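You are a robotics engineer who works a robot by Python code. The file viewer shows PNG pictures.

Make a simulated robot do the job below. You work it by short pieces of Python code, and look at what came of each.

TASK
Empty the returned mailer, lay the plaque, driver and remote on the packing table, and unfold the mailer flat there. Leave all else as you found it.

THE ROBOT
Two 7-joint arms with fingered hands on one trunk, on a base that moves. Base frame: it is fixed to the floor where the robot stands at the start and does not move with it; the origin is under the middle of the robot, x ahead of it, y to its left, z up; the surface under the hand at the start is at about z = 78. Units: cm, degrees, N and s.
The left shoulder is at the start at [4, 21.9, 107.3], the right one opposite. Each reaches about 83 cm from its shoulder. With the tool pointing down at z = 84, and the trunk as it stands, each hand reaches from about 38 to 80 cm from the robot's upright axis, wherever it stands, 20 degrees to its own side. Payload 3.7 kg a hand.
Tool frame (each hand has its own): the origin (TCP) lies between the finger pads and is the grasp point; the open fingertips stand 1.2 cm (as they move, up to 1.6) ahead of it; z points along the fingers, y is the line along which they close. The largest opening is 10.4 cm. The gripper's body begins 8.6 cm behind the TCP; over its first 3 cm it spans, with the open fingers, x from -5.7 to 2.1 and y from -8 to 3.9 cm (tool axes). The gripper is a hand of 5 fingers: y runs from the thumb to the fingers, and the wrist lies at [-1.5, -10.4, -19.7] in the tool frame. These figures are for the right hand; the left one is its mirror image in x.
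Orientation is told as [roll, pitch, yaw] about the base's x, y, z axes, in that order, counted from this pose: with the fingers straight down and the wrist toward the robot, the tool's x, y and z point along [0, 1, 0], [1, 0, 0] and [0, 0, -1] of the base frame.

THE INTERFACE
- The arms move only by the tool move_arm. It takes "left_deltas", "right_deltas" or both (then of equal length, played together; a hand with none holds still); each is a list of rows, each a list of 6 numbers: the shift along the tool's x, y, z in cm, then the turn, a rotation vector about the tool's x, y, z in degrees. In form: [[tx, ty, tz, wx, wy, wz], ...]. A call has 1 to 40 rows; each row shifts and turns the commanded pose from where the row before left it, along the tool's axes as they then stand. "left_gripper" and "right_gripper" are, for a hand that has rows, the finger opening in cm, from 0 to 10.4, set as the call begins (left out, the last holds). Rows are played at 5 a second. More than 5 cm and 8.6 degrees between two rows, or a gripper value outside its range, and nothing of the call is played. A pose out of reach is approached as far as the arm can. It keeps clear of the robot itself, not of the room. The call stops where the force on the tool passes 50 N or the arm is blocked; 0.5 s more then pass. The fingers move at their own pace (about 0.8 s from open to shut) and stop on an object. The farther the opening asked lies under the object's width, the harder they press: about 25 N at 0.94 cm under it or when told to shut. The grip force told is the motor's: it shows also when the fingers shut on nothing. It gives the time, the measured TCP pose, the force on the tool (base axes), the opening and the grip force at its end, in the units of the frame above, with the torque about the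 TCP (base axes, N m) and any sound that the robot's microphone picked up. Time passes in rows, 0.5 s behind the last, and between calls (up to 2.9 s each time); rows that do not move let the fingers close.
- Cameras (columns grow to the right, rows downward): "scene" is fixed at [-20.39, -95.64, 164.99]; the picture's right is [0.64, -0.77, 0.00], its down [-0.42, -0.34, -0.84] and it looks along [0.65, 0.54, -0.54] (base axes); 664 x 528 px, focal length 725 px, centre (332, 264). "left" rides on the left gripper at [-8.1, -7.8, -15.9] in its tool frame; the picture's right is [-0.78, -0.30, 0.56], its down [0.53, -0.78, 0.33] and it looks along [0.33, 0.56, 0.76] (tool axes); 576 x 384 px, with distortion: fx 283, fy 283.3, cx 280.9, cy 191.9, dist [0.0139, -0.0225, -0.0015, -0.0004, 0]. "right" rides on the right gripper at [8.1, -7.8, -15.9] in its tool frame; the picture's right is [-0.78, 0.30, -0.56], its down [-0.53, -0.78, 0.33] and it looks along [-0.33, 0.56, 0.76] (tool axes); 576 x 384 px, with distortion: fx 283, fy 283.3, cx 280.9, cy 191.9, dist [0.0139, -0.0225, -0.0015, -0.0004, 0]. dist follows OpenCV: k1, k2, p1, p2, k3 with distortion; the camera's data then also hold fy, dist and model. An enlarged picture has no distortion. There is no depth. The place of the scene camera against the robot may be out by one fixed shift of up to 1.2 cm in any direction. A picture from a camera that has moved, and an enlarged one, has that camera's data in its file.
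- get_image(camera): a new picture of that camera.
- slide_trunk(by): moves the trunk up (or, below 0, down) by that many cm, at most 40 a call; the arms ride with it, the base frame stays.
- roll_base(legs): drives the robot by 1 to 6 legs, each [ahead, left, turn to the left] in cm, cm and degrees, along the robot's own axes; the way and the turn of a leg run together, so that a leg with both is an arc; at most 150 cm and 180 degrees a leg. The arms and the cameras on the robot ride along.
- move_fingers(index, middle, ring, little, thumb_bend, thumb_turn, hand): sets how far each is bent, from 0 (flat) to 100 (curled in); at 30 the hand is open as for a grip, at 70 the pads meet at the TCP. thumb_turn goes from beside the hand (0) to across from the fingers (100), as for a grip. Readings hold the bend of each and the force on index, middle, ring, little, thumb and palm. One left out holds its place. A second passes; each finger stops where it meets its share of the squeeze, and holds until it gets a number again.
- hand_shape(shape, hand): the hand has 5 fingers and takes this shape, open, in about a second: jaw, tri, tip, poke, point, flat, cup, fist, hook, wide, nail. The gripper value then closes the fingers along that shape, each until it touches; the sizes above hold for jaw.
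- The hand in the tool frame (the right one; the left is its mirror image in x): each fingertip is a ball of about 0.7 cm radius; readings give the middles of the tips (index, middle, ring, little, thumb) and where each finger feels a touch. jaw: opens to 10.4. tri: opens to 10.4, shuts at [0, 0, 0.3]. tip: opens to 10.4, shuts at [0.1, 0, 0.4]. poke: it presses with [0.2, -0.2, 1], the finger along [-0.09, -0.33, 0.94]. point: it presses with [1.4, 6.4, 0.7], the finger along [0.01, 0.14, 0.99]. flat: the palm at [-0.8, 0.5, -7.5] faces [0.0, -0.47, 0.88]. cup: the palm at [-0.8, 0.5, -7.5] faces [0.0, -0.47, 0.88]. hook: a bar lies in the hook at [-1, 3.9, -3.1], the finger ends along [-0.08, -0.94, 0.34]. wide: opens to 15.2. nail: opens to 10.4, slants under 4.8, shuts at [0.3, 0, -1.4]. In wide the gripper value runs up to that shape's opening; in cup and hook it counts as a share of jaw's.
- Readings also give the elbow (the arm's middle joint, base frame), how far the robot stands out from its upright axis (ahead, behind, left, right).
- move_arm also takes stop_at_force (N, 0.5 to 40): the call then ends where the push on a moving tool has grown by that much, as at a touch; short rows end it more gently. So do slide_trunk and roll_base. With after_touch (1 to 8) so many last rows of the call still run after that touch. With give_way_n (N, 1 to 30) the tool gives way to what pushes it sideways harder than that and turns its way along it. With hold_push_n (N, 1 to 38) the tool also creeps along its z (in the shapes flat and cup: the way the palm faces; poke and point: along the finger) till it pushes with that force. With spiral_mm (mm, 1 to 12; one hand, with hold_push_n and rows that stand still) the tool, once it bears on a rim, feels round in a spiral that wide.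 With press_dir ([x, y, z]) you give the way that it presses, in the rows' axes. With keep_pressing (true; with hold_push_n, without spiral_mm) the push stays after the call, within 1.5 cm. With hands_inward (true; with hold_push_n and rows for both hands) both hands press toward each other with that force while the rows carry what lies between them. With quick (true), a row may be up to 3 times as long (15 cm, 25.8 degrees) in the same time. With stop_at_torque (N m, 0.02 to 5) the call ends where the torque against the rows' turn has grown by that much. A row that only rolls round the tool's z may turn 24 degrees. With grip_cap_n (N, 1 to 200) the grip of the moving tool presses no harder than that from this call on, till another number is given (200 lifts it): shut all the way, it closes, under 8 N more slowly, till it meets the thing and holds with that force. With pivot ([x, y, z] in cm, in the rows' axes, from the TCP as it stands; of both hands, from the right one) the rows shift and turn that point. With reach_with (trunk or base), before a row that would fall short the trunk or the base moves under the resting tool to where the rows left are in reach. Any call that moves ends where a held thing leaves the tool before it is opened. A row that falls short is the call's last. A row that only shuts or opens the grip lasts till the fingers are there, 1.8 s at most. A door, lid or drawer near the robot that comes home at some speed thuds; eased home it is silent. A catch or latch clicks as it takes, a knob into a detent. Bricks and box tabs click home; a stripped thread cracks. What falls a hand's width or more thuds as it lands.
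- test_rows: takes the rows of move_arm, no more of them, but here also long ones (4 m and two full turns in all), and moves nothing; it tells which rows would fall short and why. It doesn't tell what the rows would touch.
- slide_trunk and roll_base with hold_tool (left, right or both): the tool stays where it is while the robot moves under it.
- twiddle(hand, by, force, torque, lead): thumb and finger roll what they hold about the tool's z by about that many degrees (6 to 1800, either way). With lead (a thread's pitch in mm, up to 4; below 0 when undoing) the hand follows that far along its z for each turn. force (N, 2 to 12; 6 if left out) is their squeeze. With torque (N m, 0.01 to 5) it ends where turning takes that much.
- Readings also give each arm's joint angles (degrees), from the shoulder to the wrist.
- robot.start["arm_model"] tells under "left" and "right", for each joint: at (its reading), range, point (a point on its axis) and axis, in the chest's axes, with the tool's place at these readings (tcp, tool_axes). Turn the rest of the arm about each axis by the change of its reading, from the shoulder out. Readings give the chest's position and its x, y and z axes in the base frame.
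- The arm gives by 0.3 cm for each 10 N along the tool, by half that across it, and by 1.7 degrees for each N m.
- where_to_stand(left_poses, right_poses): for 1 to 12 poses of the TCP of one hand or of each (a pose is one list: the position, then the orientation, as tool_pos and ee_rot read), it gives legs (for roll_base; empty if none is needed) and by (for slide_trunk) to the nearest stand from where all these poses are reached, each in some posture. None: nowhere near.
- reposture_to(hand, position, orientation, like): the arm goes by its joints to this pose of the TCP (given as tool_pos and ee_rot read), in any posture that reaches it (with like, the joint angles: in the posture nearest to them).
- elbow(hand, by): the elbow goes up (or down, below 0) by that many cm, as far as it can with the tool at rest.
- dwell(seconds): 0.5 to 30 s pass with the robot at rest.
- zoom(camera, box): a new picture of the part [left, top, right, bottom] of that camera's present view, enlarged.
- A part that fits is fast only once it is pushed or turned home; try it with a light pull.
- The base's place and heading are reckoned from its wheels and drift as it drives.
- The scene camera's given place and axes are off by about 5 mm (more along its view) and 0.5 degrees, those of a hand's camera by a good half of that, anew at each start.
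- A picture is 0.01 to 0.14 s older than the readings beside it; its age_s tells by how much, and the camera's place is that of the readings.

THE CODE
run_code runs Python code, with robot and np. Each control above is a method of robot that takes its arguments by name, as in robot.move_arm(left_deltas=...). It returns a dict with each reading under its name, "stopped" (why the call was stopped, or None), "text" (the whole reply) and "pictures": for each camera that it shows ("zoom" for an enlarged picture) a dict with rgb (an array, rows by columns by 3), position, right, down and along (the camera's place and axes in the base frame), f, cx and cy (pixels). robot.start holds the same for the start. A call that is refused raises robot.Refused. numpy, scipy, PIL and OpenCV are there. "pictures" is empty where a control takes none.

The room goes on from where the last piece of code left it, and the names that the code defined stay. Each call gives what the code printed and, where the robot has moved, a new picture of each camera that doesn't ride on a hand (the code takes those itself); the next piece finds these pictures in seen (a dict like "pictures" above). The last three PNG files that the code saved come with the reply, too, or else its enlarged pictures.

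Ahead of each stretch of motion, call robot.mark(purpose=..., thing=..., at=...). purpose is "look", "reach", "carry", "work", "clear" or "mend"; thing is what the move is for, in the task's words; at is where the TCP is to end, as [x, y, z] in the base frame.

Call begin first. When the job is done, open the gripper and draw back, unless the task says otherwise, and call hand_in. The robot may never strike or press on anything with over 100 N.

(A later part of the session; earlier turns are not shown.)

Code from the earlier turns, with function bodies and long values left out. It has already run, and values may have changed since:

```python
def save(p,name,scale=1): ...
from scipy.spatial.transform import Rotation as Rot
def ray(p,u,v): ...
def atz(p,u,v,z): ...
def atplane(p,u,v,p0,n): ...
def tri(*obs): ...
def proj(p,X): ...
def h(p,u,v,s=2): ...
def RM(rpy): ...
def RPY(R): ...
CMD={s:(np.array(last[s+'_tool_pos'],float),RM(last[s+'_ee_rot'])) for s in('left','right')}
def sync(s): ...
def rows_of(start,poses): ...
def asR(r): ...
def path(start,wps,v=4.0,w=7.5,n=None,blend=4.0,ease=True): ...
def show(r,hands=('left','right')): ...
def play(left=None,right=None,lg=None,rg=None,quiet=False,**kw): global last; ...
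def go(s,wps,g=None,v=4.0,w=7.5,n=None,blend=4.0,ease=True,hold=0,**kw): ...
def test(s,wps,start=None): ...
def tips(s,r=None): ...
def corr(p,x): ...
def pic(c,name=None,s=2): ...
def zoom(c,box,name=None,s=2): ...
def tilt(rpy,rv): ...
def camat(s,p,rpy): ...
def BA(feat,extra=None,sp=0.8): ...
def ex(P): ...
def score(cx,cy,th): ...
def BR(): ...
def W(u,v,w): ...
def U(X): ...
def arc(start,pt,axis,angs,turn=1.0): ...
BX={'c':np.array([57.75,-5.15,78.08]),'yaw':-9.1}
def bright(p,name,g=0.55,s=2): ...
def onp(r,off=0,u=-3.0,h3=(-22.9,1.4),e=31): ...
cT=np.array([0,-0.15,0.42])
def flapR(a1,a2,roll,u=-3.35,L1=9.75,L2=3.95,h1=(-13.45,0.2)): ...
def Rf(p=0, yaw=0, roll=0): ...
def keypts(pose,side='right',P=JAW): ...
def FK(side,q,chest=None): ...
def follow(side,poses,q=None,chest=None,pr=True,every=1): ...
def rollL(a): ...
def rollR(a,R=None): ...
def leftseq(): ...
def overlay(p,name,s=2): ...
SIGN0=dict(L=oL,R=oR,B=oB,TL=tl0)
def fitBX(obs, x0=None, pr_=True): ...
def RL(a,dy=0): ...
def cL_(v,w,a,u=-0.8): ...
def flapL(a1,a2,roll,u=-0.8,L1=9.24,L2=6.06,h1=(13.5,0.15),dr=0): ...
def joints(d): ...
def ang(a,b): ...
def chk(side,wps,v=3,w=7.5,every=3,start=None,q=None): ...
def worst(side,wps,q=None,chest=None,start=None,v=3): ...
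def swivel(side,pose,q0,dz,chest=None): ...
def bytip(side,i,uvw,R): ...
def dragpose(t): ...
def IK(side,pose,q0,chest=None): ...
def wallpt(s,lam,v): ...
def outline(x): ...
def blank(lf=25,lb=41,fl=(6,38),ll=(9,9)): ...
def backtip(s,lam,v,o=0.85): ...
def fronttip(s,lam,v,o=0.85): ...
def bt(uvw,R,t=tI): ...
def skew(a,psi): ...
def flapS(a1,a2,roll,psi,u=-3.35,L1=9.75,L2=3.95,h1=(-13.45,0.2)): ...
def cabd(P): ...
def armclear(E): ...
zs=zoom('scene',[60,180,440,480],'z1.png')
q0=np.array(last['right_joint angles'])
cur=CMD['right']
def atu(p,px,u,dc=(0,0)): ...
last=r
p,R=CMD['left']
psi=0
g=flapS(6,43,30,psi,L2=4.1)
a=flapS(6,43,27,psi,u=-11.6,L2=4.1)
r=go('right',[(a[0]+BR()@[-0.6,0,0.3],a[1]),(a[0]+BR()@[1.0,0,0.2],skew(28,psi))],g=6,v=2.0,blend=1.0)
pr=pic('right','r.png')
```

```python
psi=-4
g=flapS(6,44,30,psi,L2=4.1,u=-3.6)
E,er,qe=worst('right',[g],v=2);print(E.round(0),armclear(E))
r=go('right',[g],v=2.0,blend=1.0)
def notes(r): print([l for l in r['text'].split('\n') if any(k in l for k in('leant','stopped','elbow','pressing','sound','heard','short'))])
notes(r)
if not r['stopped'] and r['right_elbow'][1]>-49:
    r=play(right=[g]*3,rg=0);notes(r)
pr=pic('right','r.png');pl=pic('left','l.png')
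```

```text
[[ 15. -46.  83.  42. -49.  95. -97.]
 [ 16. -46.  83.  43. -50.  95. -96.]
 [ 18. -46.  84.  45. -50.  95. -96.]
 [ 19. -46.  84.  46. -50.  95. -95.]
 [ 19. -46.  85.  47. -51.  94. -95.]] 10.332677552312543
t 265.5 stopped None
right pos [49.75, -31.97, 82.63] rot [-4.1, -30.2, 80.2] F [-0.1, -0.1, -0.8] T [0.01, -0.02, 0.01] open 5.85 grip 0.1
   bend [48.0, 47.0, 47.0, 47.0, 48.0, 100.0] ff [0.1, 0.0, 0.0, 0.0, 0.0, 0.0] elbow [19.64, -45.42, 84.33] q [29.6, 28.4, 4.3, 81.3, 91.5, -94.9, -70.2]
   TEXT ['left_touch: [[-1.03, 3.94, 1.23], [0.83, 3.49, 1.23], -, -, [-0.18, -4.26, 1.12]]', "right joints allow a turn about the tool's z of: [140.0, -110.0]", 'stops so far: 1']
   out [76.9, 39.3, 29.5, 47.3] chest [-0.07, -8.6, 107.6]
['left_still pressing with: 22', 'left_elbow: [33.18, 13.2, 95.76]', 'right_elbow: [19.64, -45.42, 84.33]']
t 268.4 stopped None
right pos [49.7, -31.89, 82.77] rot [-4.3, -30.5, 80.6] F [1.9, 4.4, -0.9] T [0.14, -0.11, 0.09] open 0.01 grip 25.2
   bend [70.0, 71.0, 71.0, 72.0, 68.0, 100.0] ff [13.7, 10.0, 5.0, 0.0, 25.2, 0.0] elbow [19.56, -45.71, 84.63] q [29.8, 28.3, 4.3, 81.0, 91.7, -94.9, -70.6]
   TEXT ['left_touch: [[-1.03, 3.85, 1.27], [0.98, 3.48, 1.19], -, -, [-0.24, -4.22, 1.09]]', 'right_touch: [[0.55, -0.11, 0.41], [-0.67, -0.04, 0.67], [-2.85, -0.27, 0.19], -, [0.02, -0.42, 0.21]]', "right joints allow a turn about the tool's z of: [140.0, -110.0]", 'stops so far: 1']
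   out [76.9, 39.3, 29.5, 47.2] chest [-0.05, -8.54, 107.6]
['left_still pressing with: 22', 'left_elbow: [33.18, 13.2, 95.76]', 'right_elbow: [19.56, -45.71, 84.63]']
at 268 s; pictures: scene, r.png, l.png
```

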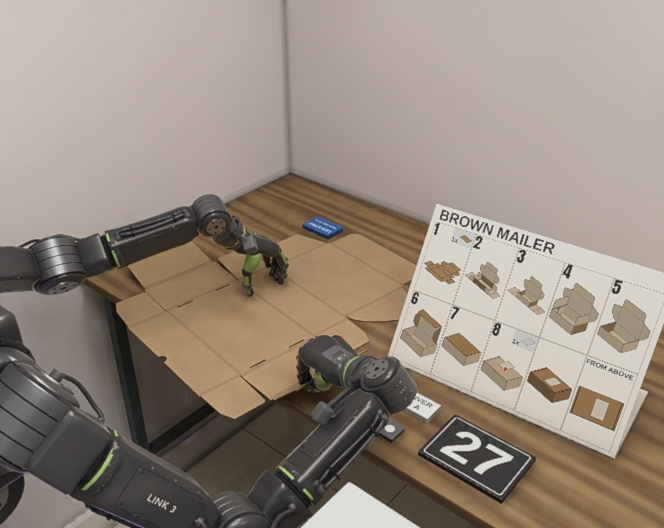

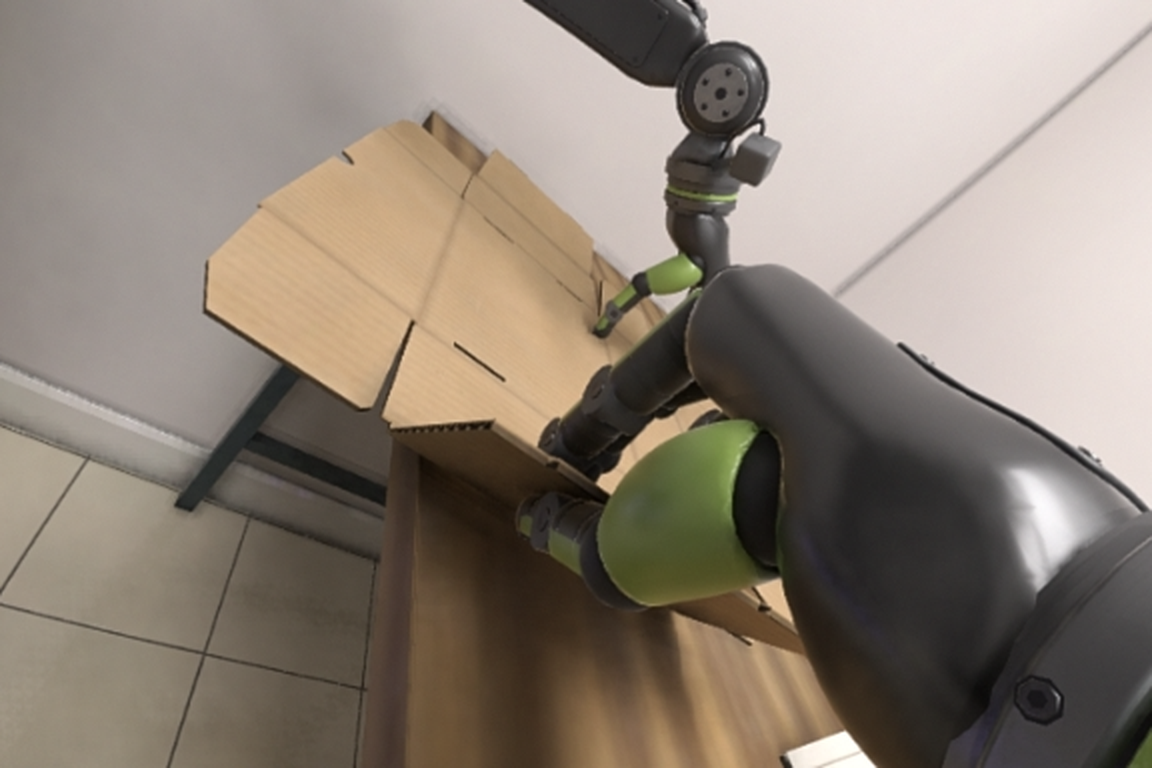

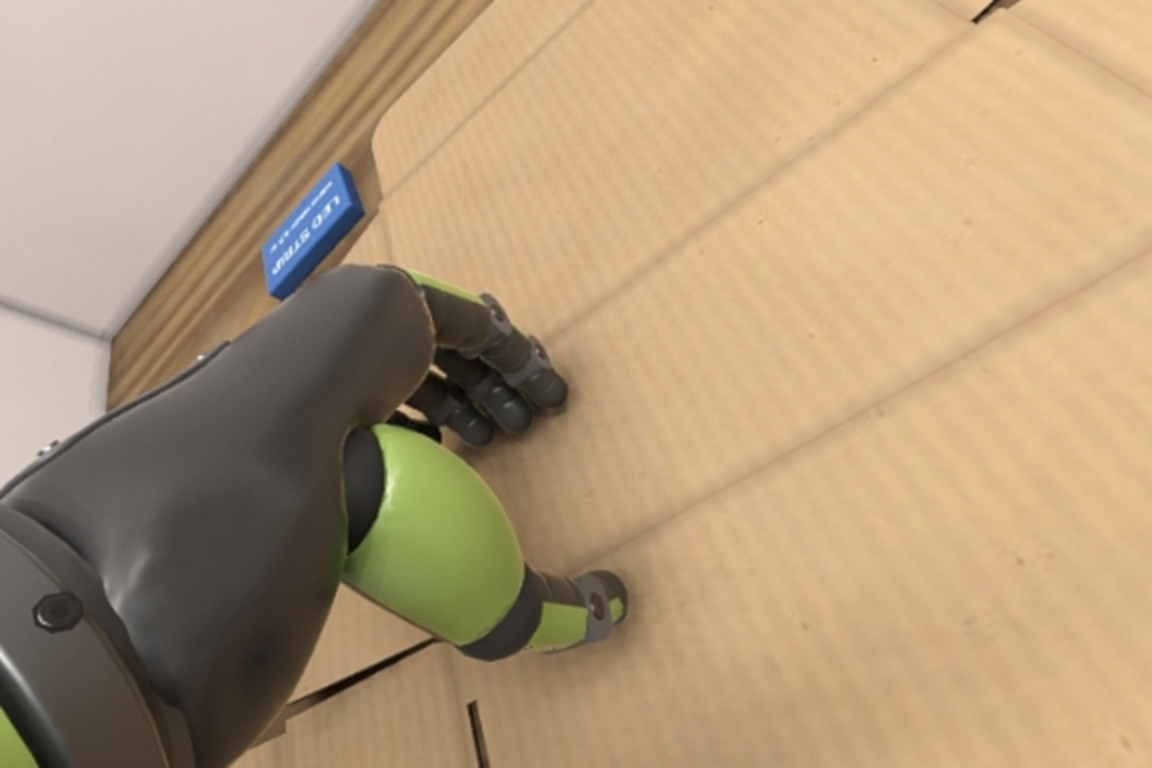

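```python
def rayU(p,px,dc=(0,0)):
    o,d=ray(*h(p,*px));return U(np.array(o)+[dc[0],dc[1],0]),np.array(d)@BR()
def onsphere(p,px,c,L):
    # point on the ray whose (v,w) distance from c is L
    o,d=rayU(p,px);a=d[1:]@d[1:];b=2*d[1:]@(o[1:]-c);cc=(o[1:]-c)@(o[1:]-c)-L*L;D=b*b-4*a*cc
    return [ (o+d*t).round(2) for t in ((-b-np.sqrt(max(D,0)))/2/a,(-b+np.sqrt(max(D,0)))/2/a)]
print('h1 corner',atu(pr,(413,322),-8.8), U(atz(*h(pr,413,322),78.37)).round(2))
print('slot',U(atz(*h(pr,455,344),78.37)).round(2),U(atz(*h(pr,504,379),78.37)).round(2))
print('h2',onsphere(pr,(383,417),np.array([-13.45,.2]),8.8),'h3',onsphere(pr,(390,429),np.array([-13.45,.2]),9.75))
for u in(-8.4,-8.2,-8.0): print(u,atu(pr,(494,421),u))
pR=np.array(last['right_tool_pos']);RR=RM(last['right_ee_rot']);print('grip',U(pR+RR@cT).round(2),'cmd',U(CMD['right'][0]+CMD['right'][1]@cT).round(2))
print('left pic h1 back corner',U(atz(*h(pl,975,22),78.37)).round(2))
```

```text
h1 corner [ -8.8  -14.5    0.71] [ -8.67 -13.65   0.29]
slot [ -6.13 -12.81   0.29] [ -2.7  -12.71   0.29]
h2 [array([ -8.5 , -22.24,   0.57]), array([ -5.73, -10.29,  -8.01])] h3 [array([ -8.23, -23.17,   0.96]), array([-4.76, -9.82, -8.85])]
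-8.4 [ -8.4  -29.93   7.58]
-8.2 [ -8.2  -29.45   7.3 ]
-8.0 [ -8.   -28.96   7.03]
grip [ -3.5  -26.13   4.25] cmd [ -3.6  -26.1    4.07]
left pic h1 back corner [ 17.71 -12.28   0.29]
at 268 s; pictures: none, as the robot has not moved
```

```python
def fl(a1,a2,roll,dr=0,u=-3.55,L1=9.15,L2=4.85,h1=(-13.65,0.15)):
    a1,a2=np.radians([a1,a2]);R=skew(roll,psi)
    d=np.array([-(L1*np.cos(a1)+L2*np.cos(a2)),L1*np.sin(a1)+L2*np.sin(a2)]);d*=1+dr/np.linalg.norm(d)
    return (W(u,h1[0]+d[0],h1[1]+d[1])-R@cT,R)
key=np.array([(3,46,30,0),(24,51,35,0),(46,58,41,0),(65,65,46,0.1),(77,62,47,0.05),(85,60,47,0)])
ts=np.linspace(0,5,16)[1:]
ps=[fl(*[np.interp(t,np.arange(6),key[:,j]) for j in range(4)]) for t in ts]
E,er,qe=worst('right',ps[2::3],v=2);print(E.round(0)[::2],armclear(E))
robot.mark(purpose='work',thing='mailer (right flap, bend the fold back)',at=ps[-1][0].round(1).tolist())
r=play(right=ps);notes(r)
pr=pic('right','r.png');pl=pic('left','l.png');zs=zoom('scene',[160,240,420,446],'z1.png')
```

```text
[[ 19. -46.  85.  47. -51.  95. -95.]
 [ 20. -45.  85.  47. -50.  96. -95.]
 [ 21. -44.  85.  47. -49.  97. -93.]
 [ 22. -42.  84.  47. -46.  98. -90.]
 [ 22. -41.  84.  48. -44.  98. -88.]] 10.734166214916042
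t 271.9 stopped None
right pos [51.21, -22.94, 92.18] rot [-4.4, -47.2, 80.5] F [-0.7, -1.1, -2.2] T [-0.17, -0.13, 0.31] open 0.01 grip 24.5
   bend [71.0, 71.0, 71.0, 71.0, 68.0, 100.0] ff [10.2, 5.3, 5.8, 4.3, 27.6, 0.1] elbow [22.27, -40.51, 83.75] q [33.7, 18.5, 5.1, 87.4, 96.5, -87.8, -59.8]
   TEXT ['left_touch: [[-0.92, 3.95, 1.15], [0.77, 3.6, 1.2], -, -, [-0.22, -4.33, 1.1]]', 'right_touch: [[0.48, -0.21, 0.27], [-1.24, -0.31, 0.33], [-2.79, -0.18, -0.03], [-4.2, -0.07, -1.26], [-0.04, -0.52, 0.36]]', "right joints allow a turn about the tool's z of: [200.0, -120.0]", 'stops so far: 1']
   out [76.9, 39.3, 29.4, 40.5] chest [-0.06, -8.59, 107.6]
['left_still pressing with: 22', 'left_elbow: [33.48, 13.09, 95.97]', 'right_elbow: [22.27, -40.51, 83.75]']
at 272 s; pictures: scene, r.png, l.png, z1.png
```

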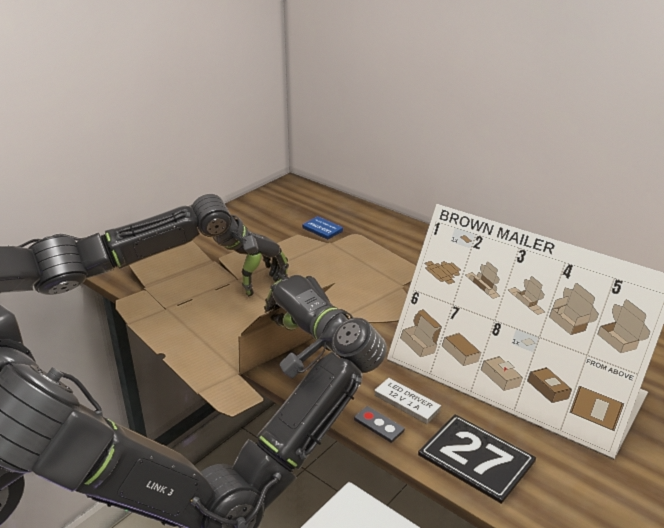

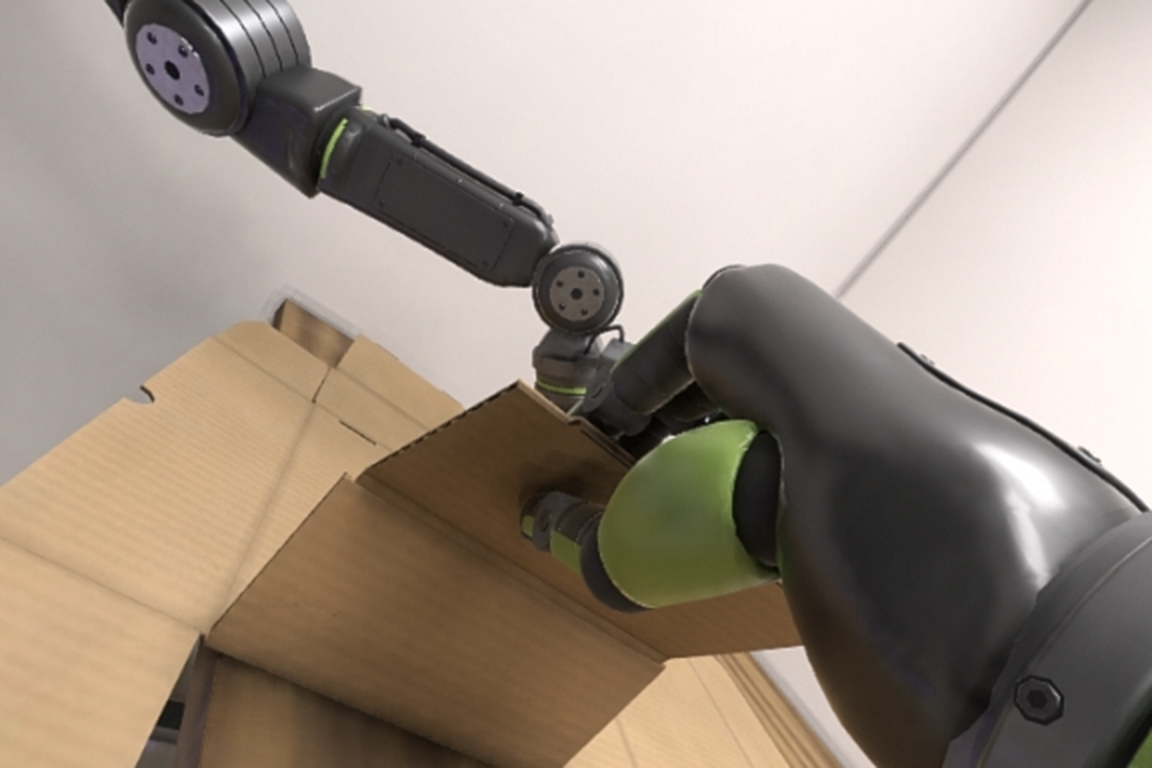

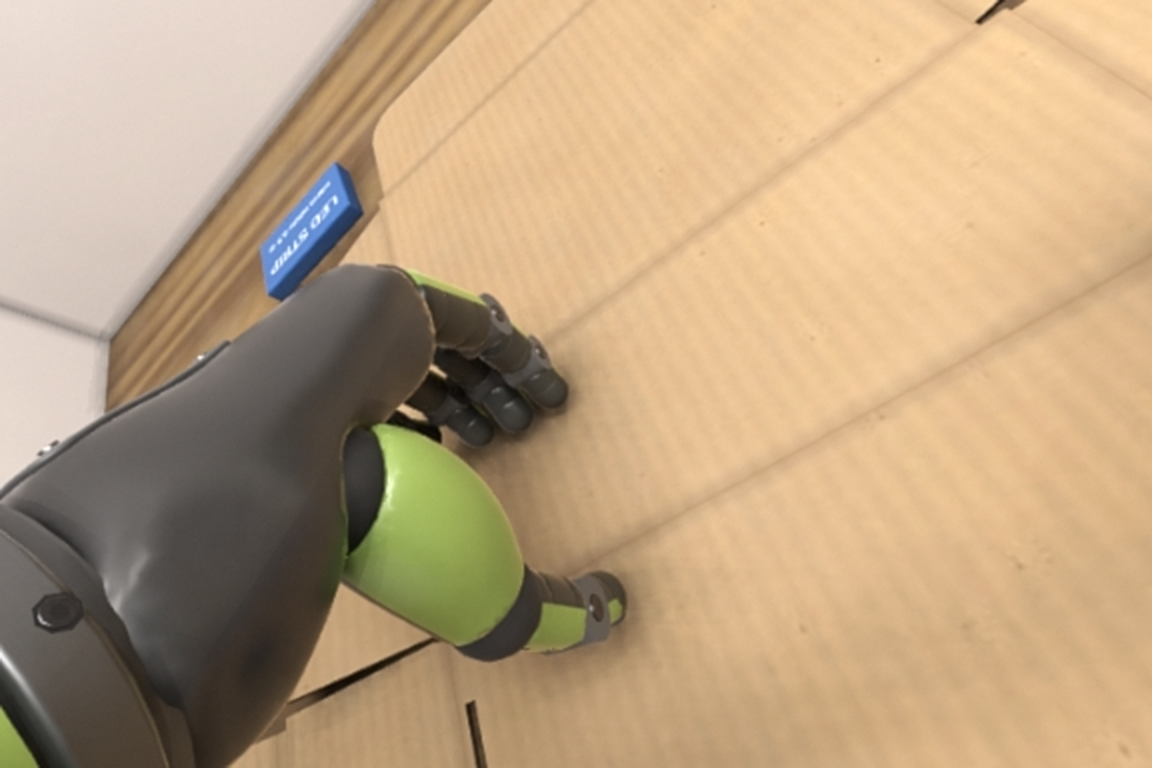

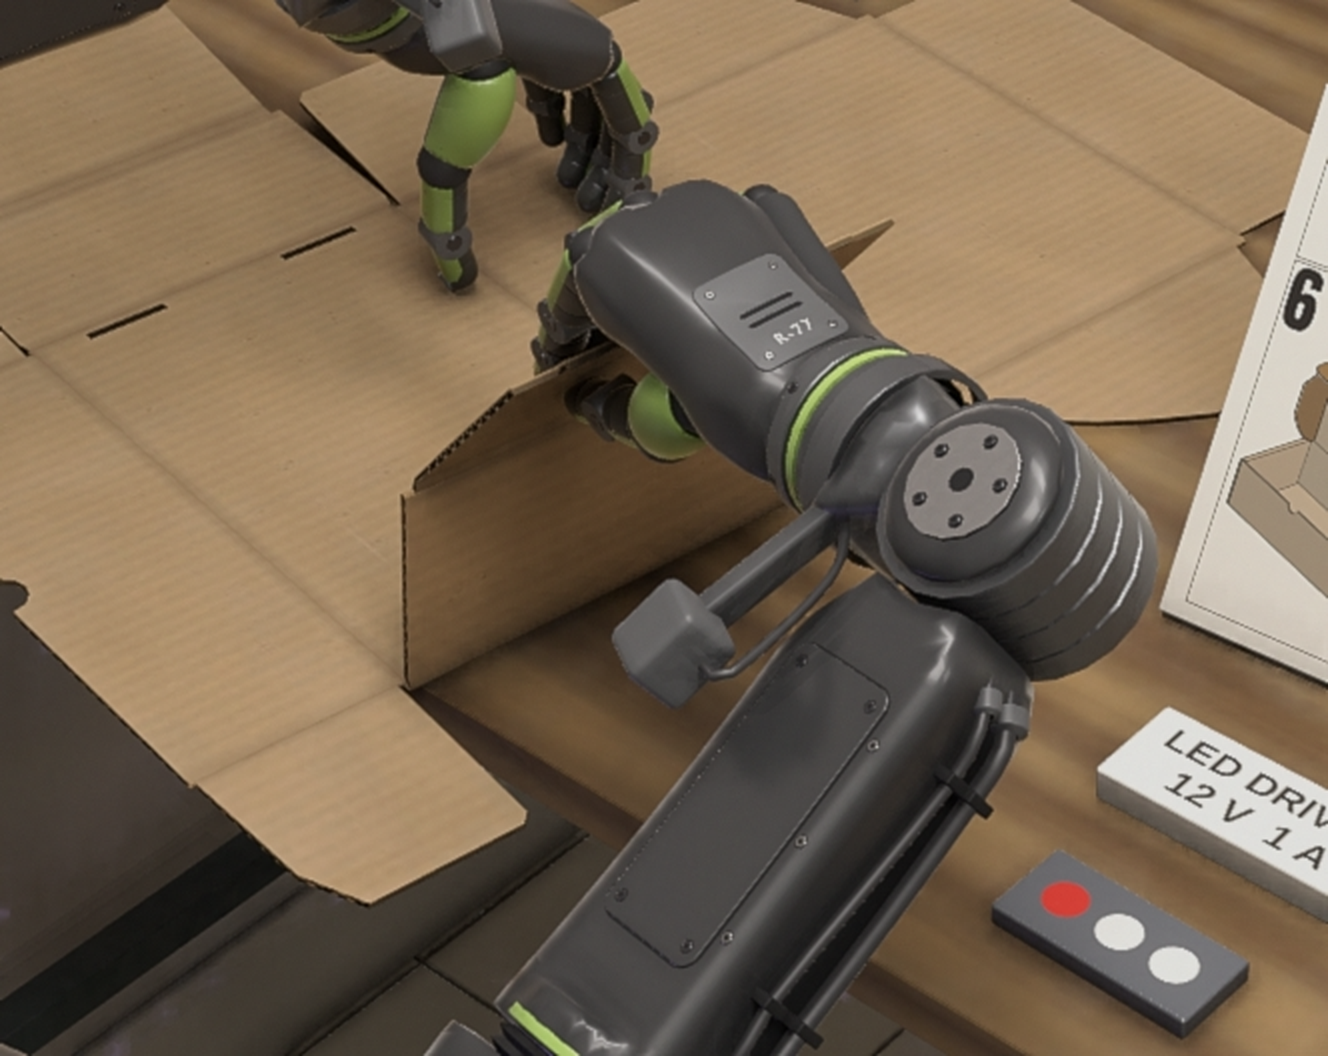

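```python
Jf=joints({'h1':[h(pr,205,642),h(zs,408,686)],'h2':[h(pr,345,473),h(zs,402,494)],'h3':[h(pr,362,472),h(zs,415,477)],'tip':[h(pr,518,380),h(zs,510,390)]})
def el(a,b): d=b-a;return np.degrees(np.arctan2(d[2],-d[1])).round(1),np.linalg.norm(d[1:]).round(2)
print(el(Jf['h1'],Jf['h2']),el(Jf['h3'],Jf['tip']))
```

```text
h1 [ -8.79 -13.52   0.62] [0.14, 0.14]
h2 [ -8.91 -14.52   9.74] [0.05, 0.05]
h3 [ -8.43 -14.58  10.17] [0.04, 0.04]
tip [ -8.1  -20.13  16.74] [0.08, 0.08]
(np.float64(83.7), np.float64(9.18)) (np.float64(49.8), np.float64(8.6))
at 272 s; pictures: none, as the robot has not moved
```

```python
tI65=np.array([0.6,3.95,0.42]);tT65=np.array([0,-4.0,0.23])
def flaptip(r,th,u,o=0.87,h1=(-13.6,0.15)):
    t=np.radians(th);return(u,h1[0]-r*np.cos(t)+o*np.sin(t),h1[1]+r*np.sin(t)+o*np.cos(t))
def Ry(roll,yr): return Rot.from_rotvec(BR()[:,0]*roll,degrees=True).as_matrix()@RM([0,0,BX['yaw']+yr])
for re,ye,ue in((-3,90,-4),(0,70,-3),(14,72,-5),(0,50,-2)):
    seq=[bt(flaptip(r_,th,-4.1+(ue+4.1)*t),Ry(ro,90+(ye-90)*t),tI65) for r_,th,ro,t in((13.6,76,36,0.1),(13.2,57,24+re*.2,.3),(13,38,15+re*.5,.55),(12.8,19,7+re*.75,.8),(12.6,1,re,1))]
    E,er,qe=worst('right',seq,v=2);print((re,ye,ue),'clear',round(armclear(E),1),'thumb',(seq[-1][0]+seq[-1][1]@tT65).round(1),'idx',(seq[-1][0]+seq[-1][1]@tI65).round(1));print(E.round(0)[::3],E[-1].round(0))
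```

```text
(-3, 90, -4) clear 9.7 thumb [ 48.5 -39.7  79.9] idx [ 49.2 -31.8  79.3]
[[  22.  -41.   84.   48.  -44.   98.  -89.]
 [  23.  -45.   87.   49.  -47.  102.  -98.]
 [  23.  -48.   89.   49.  -48.  103. -102.]
 [  22.  -48.   89.   49.  -46.  101. -102.]] [  22.  -48.   89.   49.  -45.  100. -101.]
(0, 70, -3) clear 9.1 thumb [ 46.8 -39.2  79.5] idx [ 50.2 -32.   79.3]
[[ 22. -41.  84.  48. -44.  98. -89.]
 [ 23. -45.  86.  48. -46. 101. -95.]
 [ 21. -48.  88.  46. -48. 103. -97.]
 [ 19. -49.  87.  45. -47. 101. -94.]] [ 19. -49.  87.  45. -46.  99. -93.]
(14, 72, -5) clear 8.9 thumb [ 45.1 -38.8  77.6] idx [ 48.3 -31.6  79.3]
[[ 22. -41.  84.  48. -44.  98. -89.]
 [ 22. -45.  86.  47. -47. 101. -95.]
 [ 20. -47.  86.  45. -49. 100. -95.]
 [ 17. -48.  85.  43. -50.  97. -92.]] [ 16. -48.  84.  43. -50.  95. -90.]
(0, 50, -2) clear 9.2 thumb [ 45.5 -37.7  79.5] idx [ 51.2 -32.1  79.3]
[[ 22. -41.  84.  48. -44.  98. -89.]
 [ 22. -45.  86.  47. -46. 101. -93.]
 [ 19. -48.  86.  44. -47. 102. -92.]
 [ 17. -49.  85.  42. -44. 100. -88.]] [ 17. -49.  85.  42. -43.  99. -88.]
at 272 s; pictures: none, as the robot has not moved
```

```python
q0=np.array(last['right_joint angles'])
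for dz in(0,-1.5,-2.5):
  qs=swivel('right',CMD['right'],q0,dz) if dz else q0
  print('dz',dz,qs.round(0),FK('right',qs)[2][3].round(0))
  for re,ye,ue in((0,50,-2),(0,30,-2),(-4,40,0)):
    seq=[bt(flaptip(r_,th,-4.1+(ue+4.1)*t),Ry(ro,90+(ye-90)*t),tI65) for r_,th,ro,t in((13.6,76,36,0.1),(13.2,57,24+re*.2,.3),(13,38,15+re*.5,.55),(12.8,19,7+re*.75,.8),(12.6,1,re,1))]
    E,er,qe=worst('right',seq,v=2,q=qs);print('  ',(re,ye,ue),'clear',round(armclear(E),1),'miny',E[:,1].min().round(1),'q6',E[:,6].min().round(0),'thumb',U(seq[-1][0]+seq[-1][1]@tT65).round(1),E[-1].round(0))
```

```text
dz 0 [ 34.  18.   5.  87.  96. -88. -60.] [ 22. -41.  84.]
   (0, 50, -2) clear 9.2 miny -48.8 q6 -93.0 thumb [ -6.7 -32.7   1.4] [ 17. -49.  85.  42. -43.  99. -88.]
   (0, 30, -2) clear 9.7 miny -48.3 q6 -91.0 thumb [ -8.6 -30.7   1.4] [ 15. -47.  83.  38. -39.  99. -89.]
   (-4, 40, 0) clear 9.6 miny -48.4 q6 -92.0 thumb [ -5.7 -31.7   1.8] [ 18. -48.  85.  42. -40. 100. -89.]
dz -1.5 [ 35.  10.  14.  87.  87. -97. -60.] [ 23. -37.  83.]
   (0, 50, -2) clear 12.8 miny -44.7 q6 -102.0 thumb [ -6.7 -32.7   1.4] [ 18. -44.  83.  42. -43.  99. -96.]
   (0, 30, -2) clear 13.6 miny -43.7 q6 -100.0 thumb [ -8.6 -30.7   1.4] [ 16. -43.  81.  38. -39.  99. -96.]
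   (-4, 40, 0) clear 13.4 miny -44.4 q6 -101.0 thumb [ -5.7 -31.7   1.8] [ 19. -44.  83.  42. -40. 100. -96.]
dz -2.5 [ 35.  10.  14.  87.  87. -97. -60.] [ 23. -36.  83.]
   (0, 50, -2) clear 12.8 miny -44.7 q6 -102.0 thumb [ -6.7 -32.7   1.4] [ 18. -44.  83.  42. -43.  99. -96.]
   (0, 30, -2) clear 13.6 miny -43.7 q6 -100.0 thumb [ -8.6 -30.7   1.4] [ 16. -43.  81.  38. -39.  99. -96.]
   (-4, 40, 0) clear 13.4 miny -44.4 q6 -101.0 thumb [ -5.7 -31.7   1.8] [ 19. -44.  83.  42. -40. 100. -96.]
at 272 s; pictures: none, as the robot has not moved
```

```python
def flapgap(P,th):
    q=U(P);t=np.radians(th);d=np.array([-(q[1]+13.6),q[2]-0.15]);r_=d@[np.cos(t),np.sin(t)];n=d@[-np.sin(t),np.cos(t)];return round(r_,1),round(n,1),round(q[0],1)
for re,ye,ue in((-12,60,-2),(-12,45,-1),(-20,55,-1),(-8,60,-2)):
    K=((13.6,76,34,0.1),(13.4,57,20+re*.3,.35),(13.2,38,10+re*.65,.65),(13,19,3+re*.9,.9),(12.6,1,re,1))
    seq=[bt(flaptip(r_,th,-4.1+(ue+4.1)*t),Ry(ro,90+(ye-90)*t),tI65) for r_,th,ro,t in K]
    E,er,qe=worst('right',seq,v=2);print((re,ye,ue),'clear',round(armclear(E),1),'miny',E[:,1].min().round(1),'q6',E[:,6].min().round(0),E[-1].round(0))
    print('   thumb r,n,u',[flapgap(s[0]+s[1]@tT65,k[1]) for s,k in zip(seq,K)])
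    print('   ring',[flapgap(s[0]+s[1]@np.array([-2.8,4,0]),k[1])[1] for s,k in zip(seq,K)],'mid',[flapgap(s[0]+s[1]@np.array([-1.1,3.95,0.4]),k[1])[1] for s,k in zip(seq,K)])
```

```text
(-12, 60, -2) clear 9.0 miny -49.0 q6 -99.0 [ 20. -49.  88.  44. -40. 102. -95.]
   thumb r,n,u [(np.float64(11.1), np.float64(-6.7), np.float64(-3.7)), (np.float64(15.8), np.float64(-6.7), np.float64(-4.2)), (np.float64(19.2), np.float64(-4.0), np.float64(-4.8)), (np.float64(20.3), np.float64(-0.4), np.float64(-5.3)), (np.float64(19.6), np.float64(2.4), np.float64(-5.5))]
   ring [np.float64(0.6), np.float64(0.4), np.float64(0.5), np.float64(1.0), np.float64(1.6)] mid [np.float64(0.8), np.float64(0.6), np.float64(0.5), np.float64(0.7), np.float64(1.1)]
(-12, 45, -1) clear 9.3 miny -48.7 q6 -96.0 [ 19. -48.  87.  42. -38. 101. -93.]
   thumb r,n,u [(np.float64(11.1), np.float64(-6.7), np.float64(-3.8)), (np.float64(15.8), np.float64(-6.6), np.float64(-4.6)), (np.float64(18.8), np.float64(-3.7), np.float64(-5.4)), (np.float64(19.3), np.float64(-0.2), np.float64(-6.0)), (np.float64(18.5), np.float64(2.2), np.float64(-6.2))]
   ring [np.float64(0.5), np.float64(0.2), np.float64(0.1), np.float64(0.9), np.float64(1.7)] mid [np.float64(0.7), np.float64(0.4), np.float64(0.3), np.float64(0.7), np.float64(1.1)]
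(-20, 55, -1) clear 9.6 miny -48.4 q6 -101.0 [ 22. -48.  89.  45. -36. 103. -98.]
   thumb r,n,u [(np.float64(11.1), np.float64(-6.7), np.float64(-3.7)), (np.float64(16.2), np.float64(-6.5), np.float64(-4.1)), (np.float64(19.5), np.float64(-3.3), np.float64(-4.6)), (np.float64(20.1), np.float64(0.6), np.float64(-5.0)), (np.float64(19.0), np.float64(3.3), np.float64(-5.1))]
   ring [np.float64(0.6), np.float64(0.4), np.float64(0.5), np.float64(1.2), np.float64(1.9)] mid [np.float64(0.8), np.float64(0.5), np.float64(0.5), np.float64(0.8), np.float64(1.2)]
(-8, 60, -2) clear 8.9 miny -49.1 q6 -97.0 [ 19. -49.  87.  44. -42. 101. -93.]
   thumb r,n,u [(np.float64(11.1), np.float64(-6.7), np.float64(-3.7)), (np.float64(15.7), np.float64(-6.7), np.float64(-4.2)), (np.float64(19.0), np.float64(-4.2), np.float64(-4.8)), (np.float64(20.2), np.float64(-0.8), np.float64(-5.3)), (np.float64(19.7), np.float64(1.9), np.float64(-5.5))]
   ring [np.float64(0.6), np.float64(0.4), np.float64(0.4), np.float64(0.9), np.float64(1.5)] mid [np.float64(0.8), np.float64(0.6), np.float64(0.5), np.float64(0.7), np.float64(1.0)]
at 272 s; pictures: none, as the robot has not moved
```

```python
re,ye,ue=-5,68,-2.3
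K=((13.6,75,36,0.1),(13.4,58,24+re*.3,.3),(13.3,42,15+re*.55,.55),(13.1,21,6+re*.85,.85),(12.6,1.5,re,1))
seq=[bt(flaptip(r_,th,-4.1+(ue+4.1)*t),Ry(ro,90+(ye-90)*t),tI65) for r_,th,ro,t in K]
robot.mark(purpose='work',thing='mailer (right flap, lay it down)',at=seq[-1][0].round(1).tolist())
ps=[CMD['right']]+path(CMD['right'],seq[:3],v=1.8,w=6,blend=0.8)
r=play(right=ps,rg=6.6);notes(r)
E,er,qe=worst('right',seq[3:],v=2);print(E.round(0))
pr=pic('right','r.png')
```

```text
t 275.0 stopped None
right pos [49.77, -32.54, 87.34] rot [2.6, -11.9, 67.8] F [-0.2, 0.5, 0.9] T [0.02, 0.02, -0.01] open 6.57 grip 0.2
   bend [45.0, 44.0, 44.0, 44.0, 45.0, 99.0] ff [0.1, 0.1, 0.0, 0.1, 0.0, 0.0] elbow [21.75, -47.91, 88.1] q [38.9, 34.1, -5.4, 90.9, 81.0, -97.2, -43.6]
   TEXT ['left_touch: [[-1.09, 3.83, 1.19], [0.83, 3.43, 1.21], -, -, [-0.2, -4.31, 1.1]]', "right joints allow a turn about the tool's z of: [200.0, -130.0]", 'stops so far: 1']
   out [76.9, 39.3, 29.5, 46.3] chest [-0.06, -8.59, 107.6]
['left_still pressing with: 22', 'left_elbow: [33.27, 13.32, 95.79]', 'right_elbow: [21.75, -47.91, 88.1]']
[[ 22. -48.  88.  46. -47. 104. -97.]
 [ 21. -49.  88.  46. -46. 104. -97.]
 [ 21. -49.  88.  46. -46. 103. -96.]
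 [ 20. -49.  88.  46. -45. 102. -95.]
 [ 20. -49.  88.  45. -44. 101. -94.]
 [ 20. -49.  88.  45. -44. 101. -93.]]
at 275 s; pictures: scene, r.png
```

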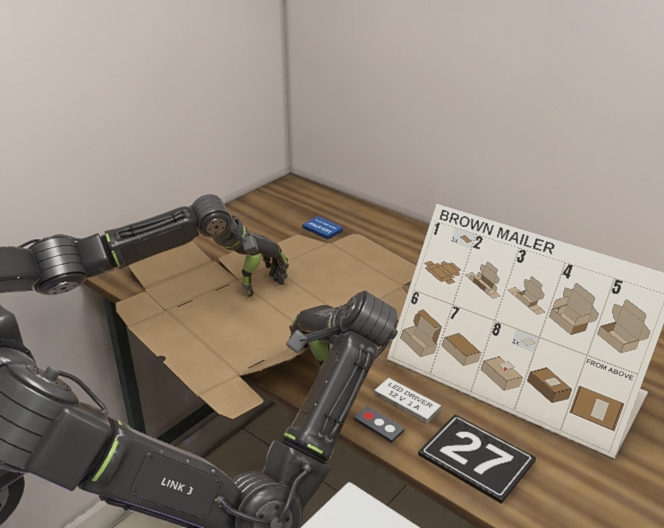

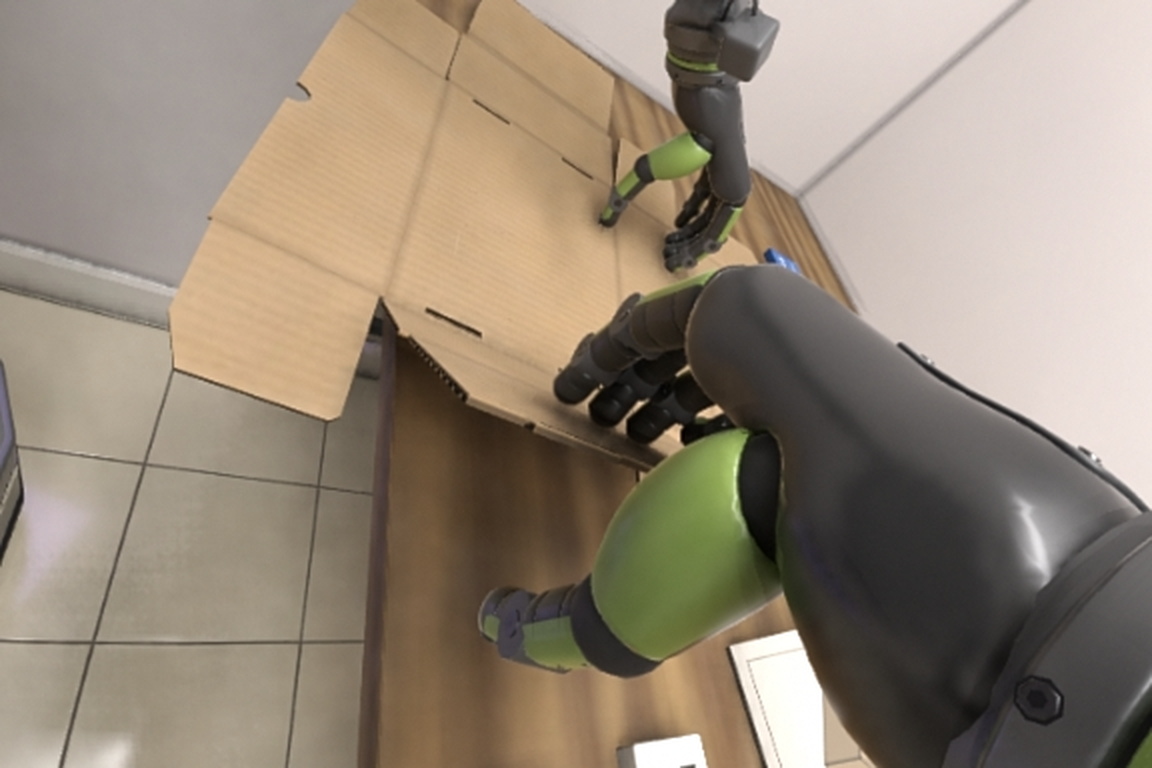

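```python
r=robot.elbow(hand='right',by=-3);last=r;notes(r)
r=go('right',seq[3:],v=1.6,w=6,blend=0.8);notes(r)
pr=pic('right','r.png');zs=zoom('scene',[160,240,420,446],'z1.png')
```

```text
['left_still pressing with: 22', 'left_elbow: [33.27, 13.32, 95.79]', 'right_elbow: [23.1, -44.54, 86.92]']
t 277.7 stopped None
right pos [49.44, -35.71, 80.15] rot [-2.0, 4.2, 58.1] F [-0.2, -0.2, 0.4] T [0.04, -0.01, 0.0] open 6.57 grip 0.1
   bend [45.0, 44.0, 44.0, 44.0, 45.0, 99.0] ff [0.3, 0.0, 0.0, 0.0, 0.1, 0.0] elbow [20.03, -48.19, 86.81] q [33.3, 34.4, -9.6, 95.2, 62.3, -95.7, -38.9]
   TEXT ['left_touch: [[-0.98, 3.87, 1.19], [0.77, 3.51, 1.22], -, -, [-0.2, -4.37, 0.97]]', "right joints allow a turn about the tool's z of: [150.0, -150.0]", 'stops so far: 1']
   out [76.9, 39.3, 29.5, 46.7] chest [-0.07, -8.59, 107.62]
['left_still pressing with: 22', 'left_elbow: [33.27, 13.32, 95.79]', 'right_elbow: [20.03, -48.19, 86.81]']
at 278 s; pictures: scene, r.png, z1.png
```

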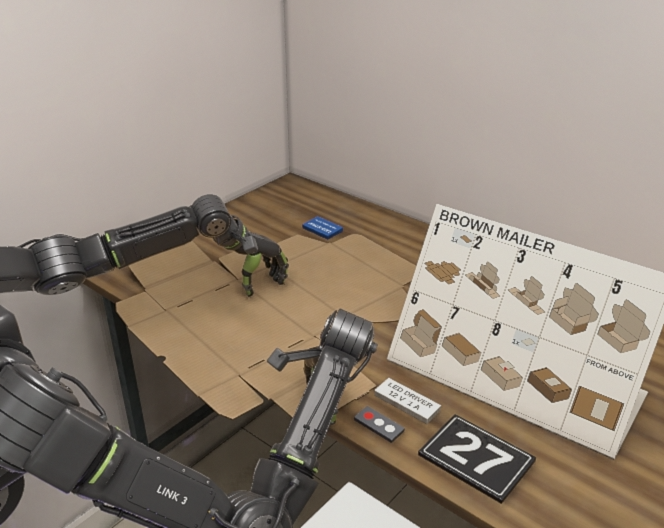

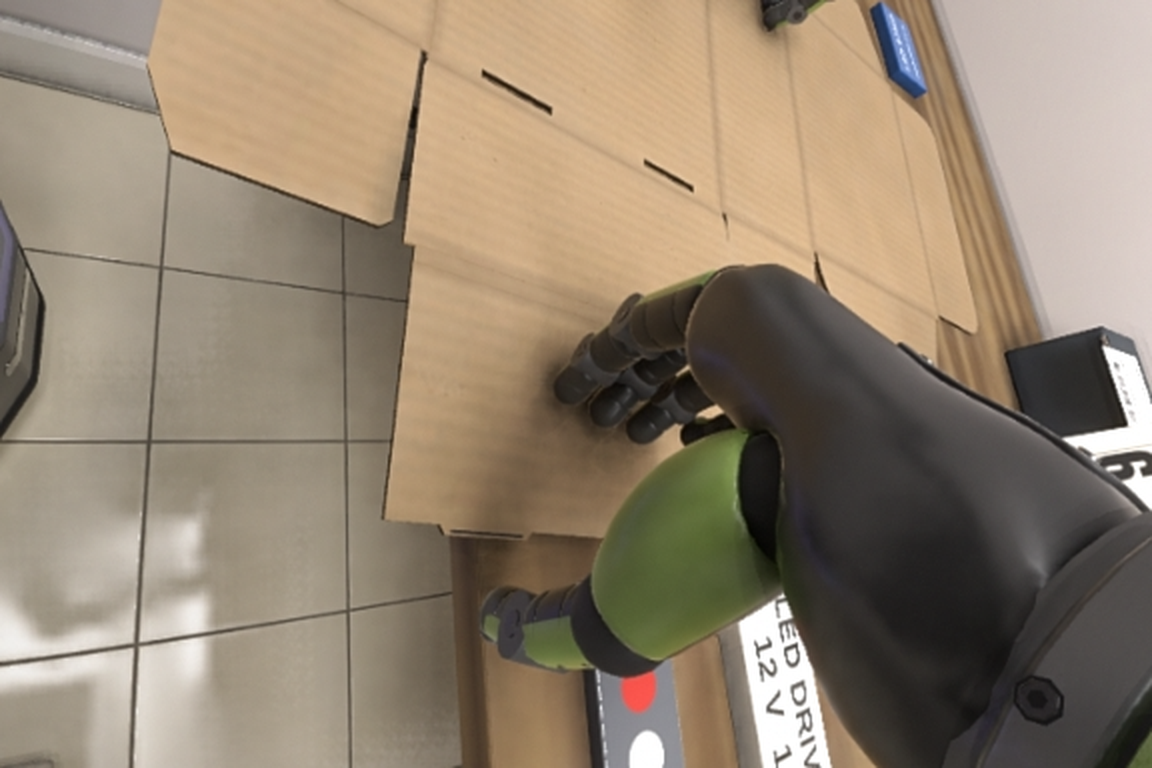

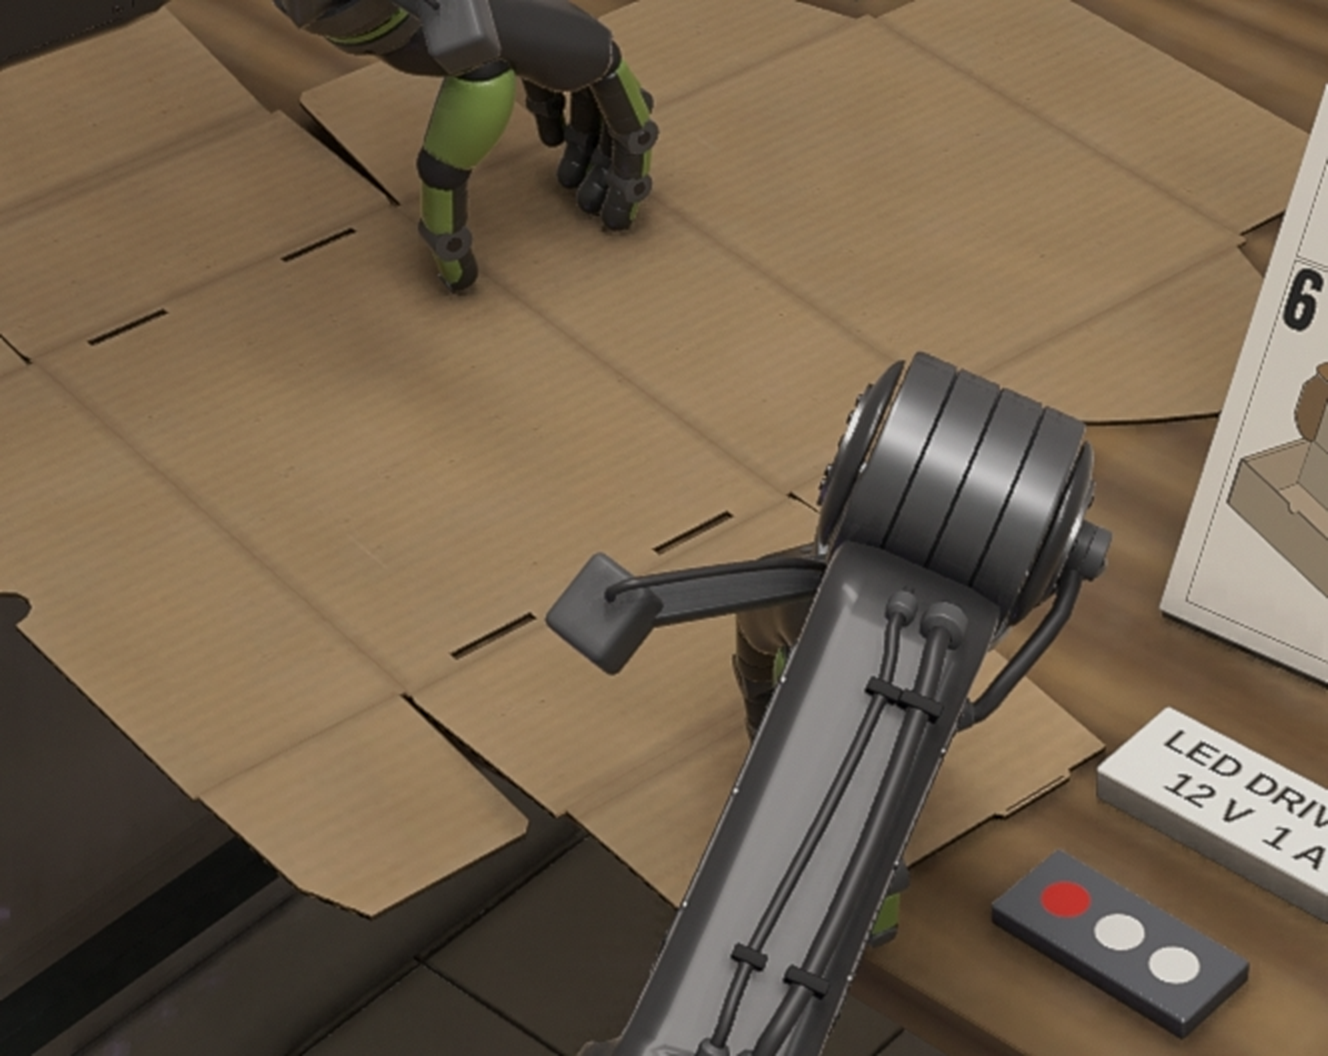

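```python
print(SIGN0)
zS=zoom('scene',[360,180,664,480],'z1.png')
print(last['chest position'] if 'chest position' in last else [k for k in last])
```

```text
{'L': array([ 67.71, -28.95,  78.08]), 'R': array([ 67.5 , -71.42,  78.08]), 'B': array([ 86.32, -71.52,  78.3 ]), 'TL': array([ 83.36, -28.95, 104.16])}
[-0.07, -8.59, 107.62]
at 278 s; pictures: z1.png
```

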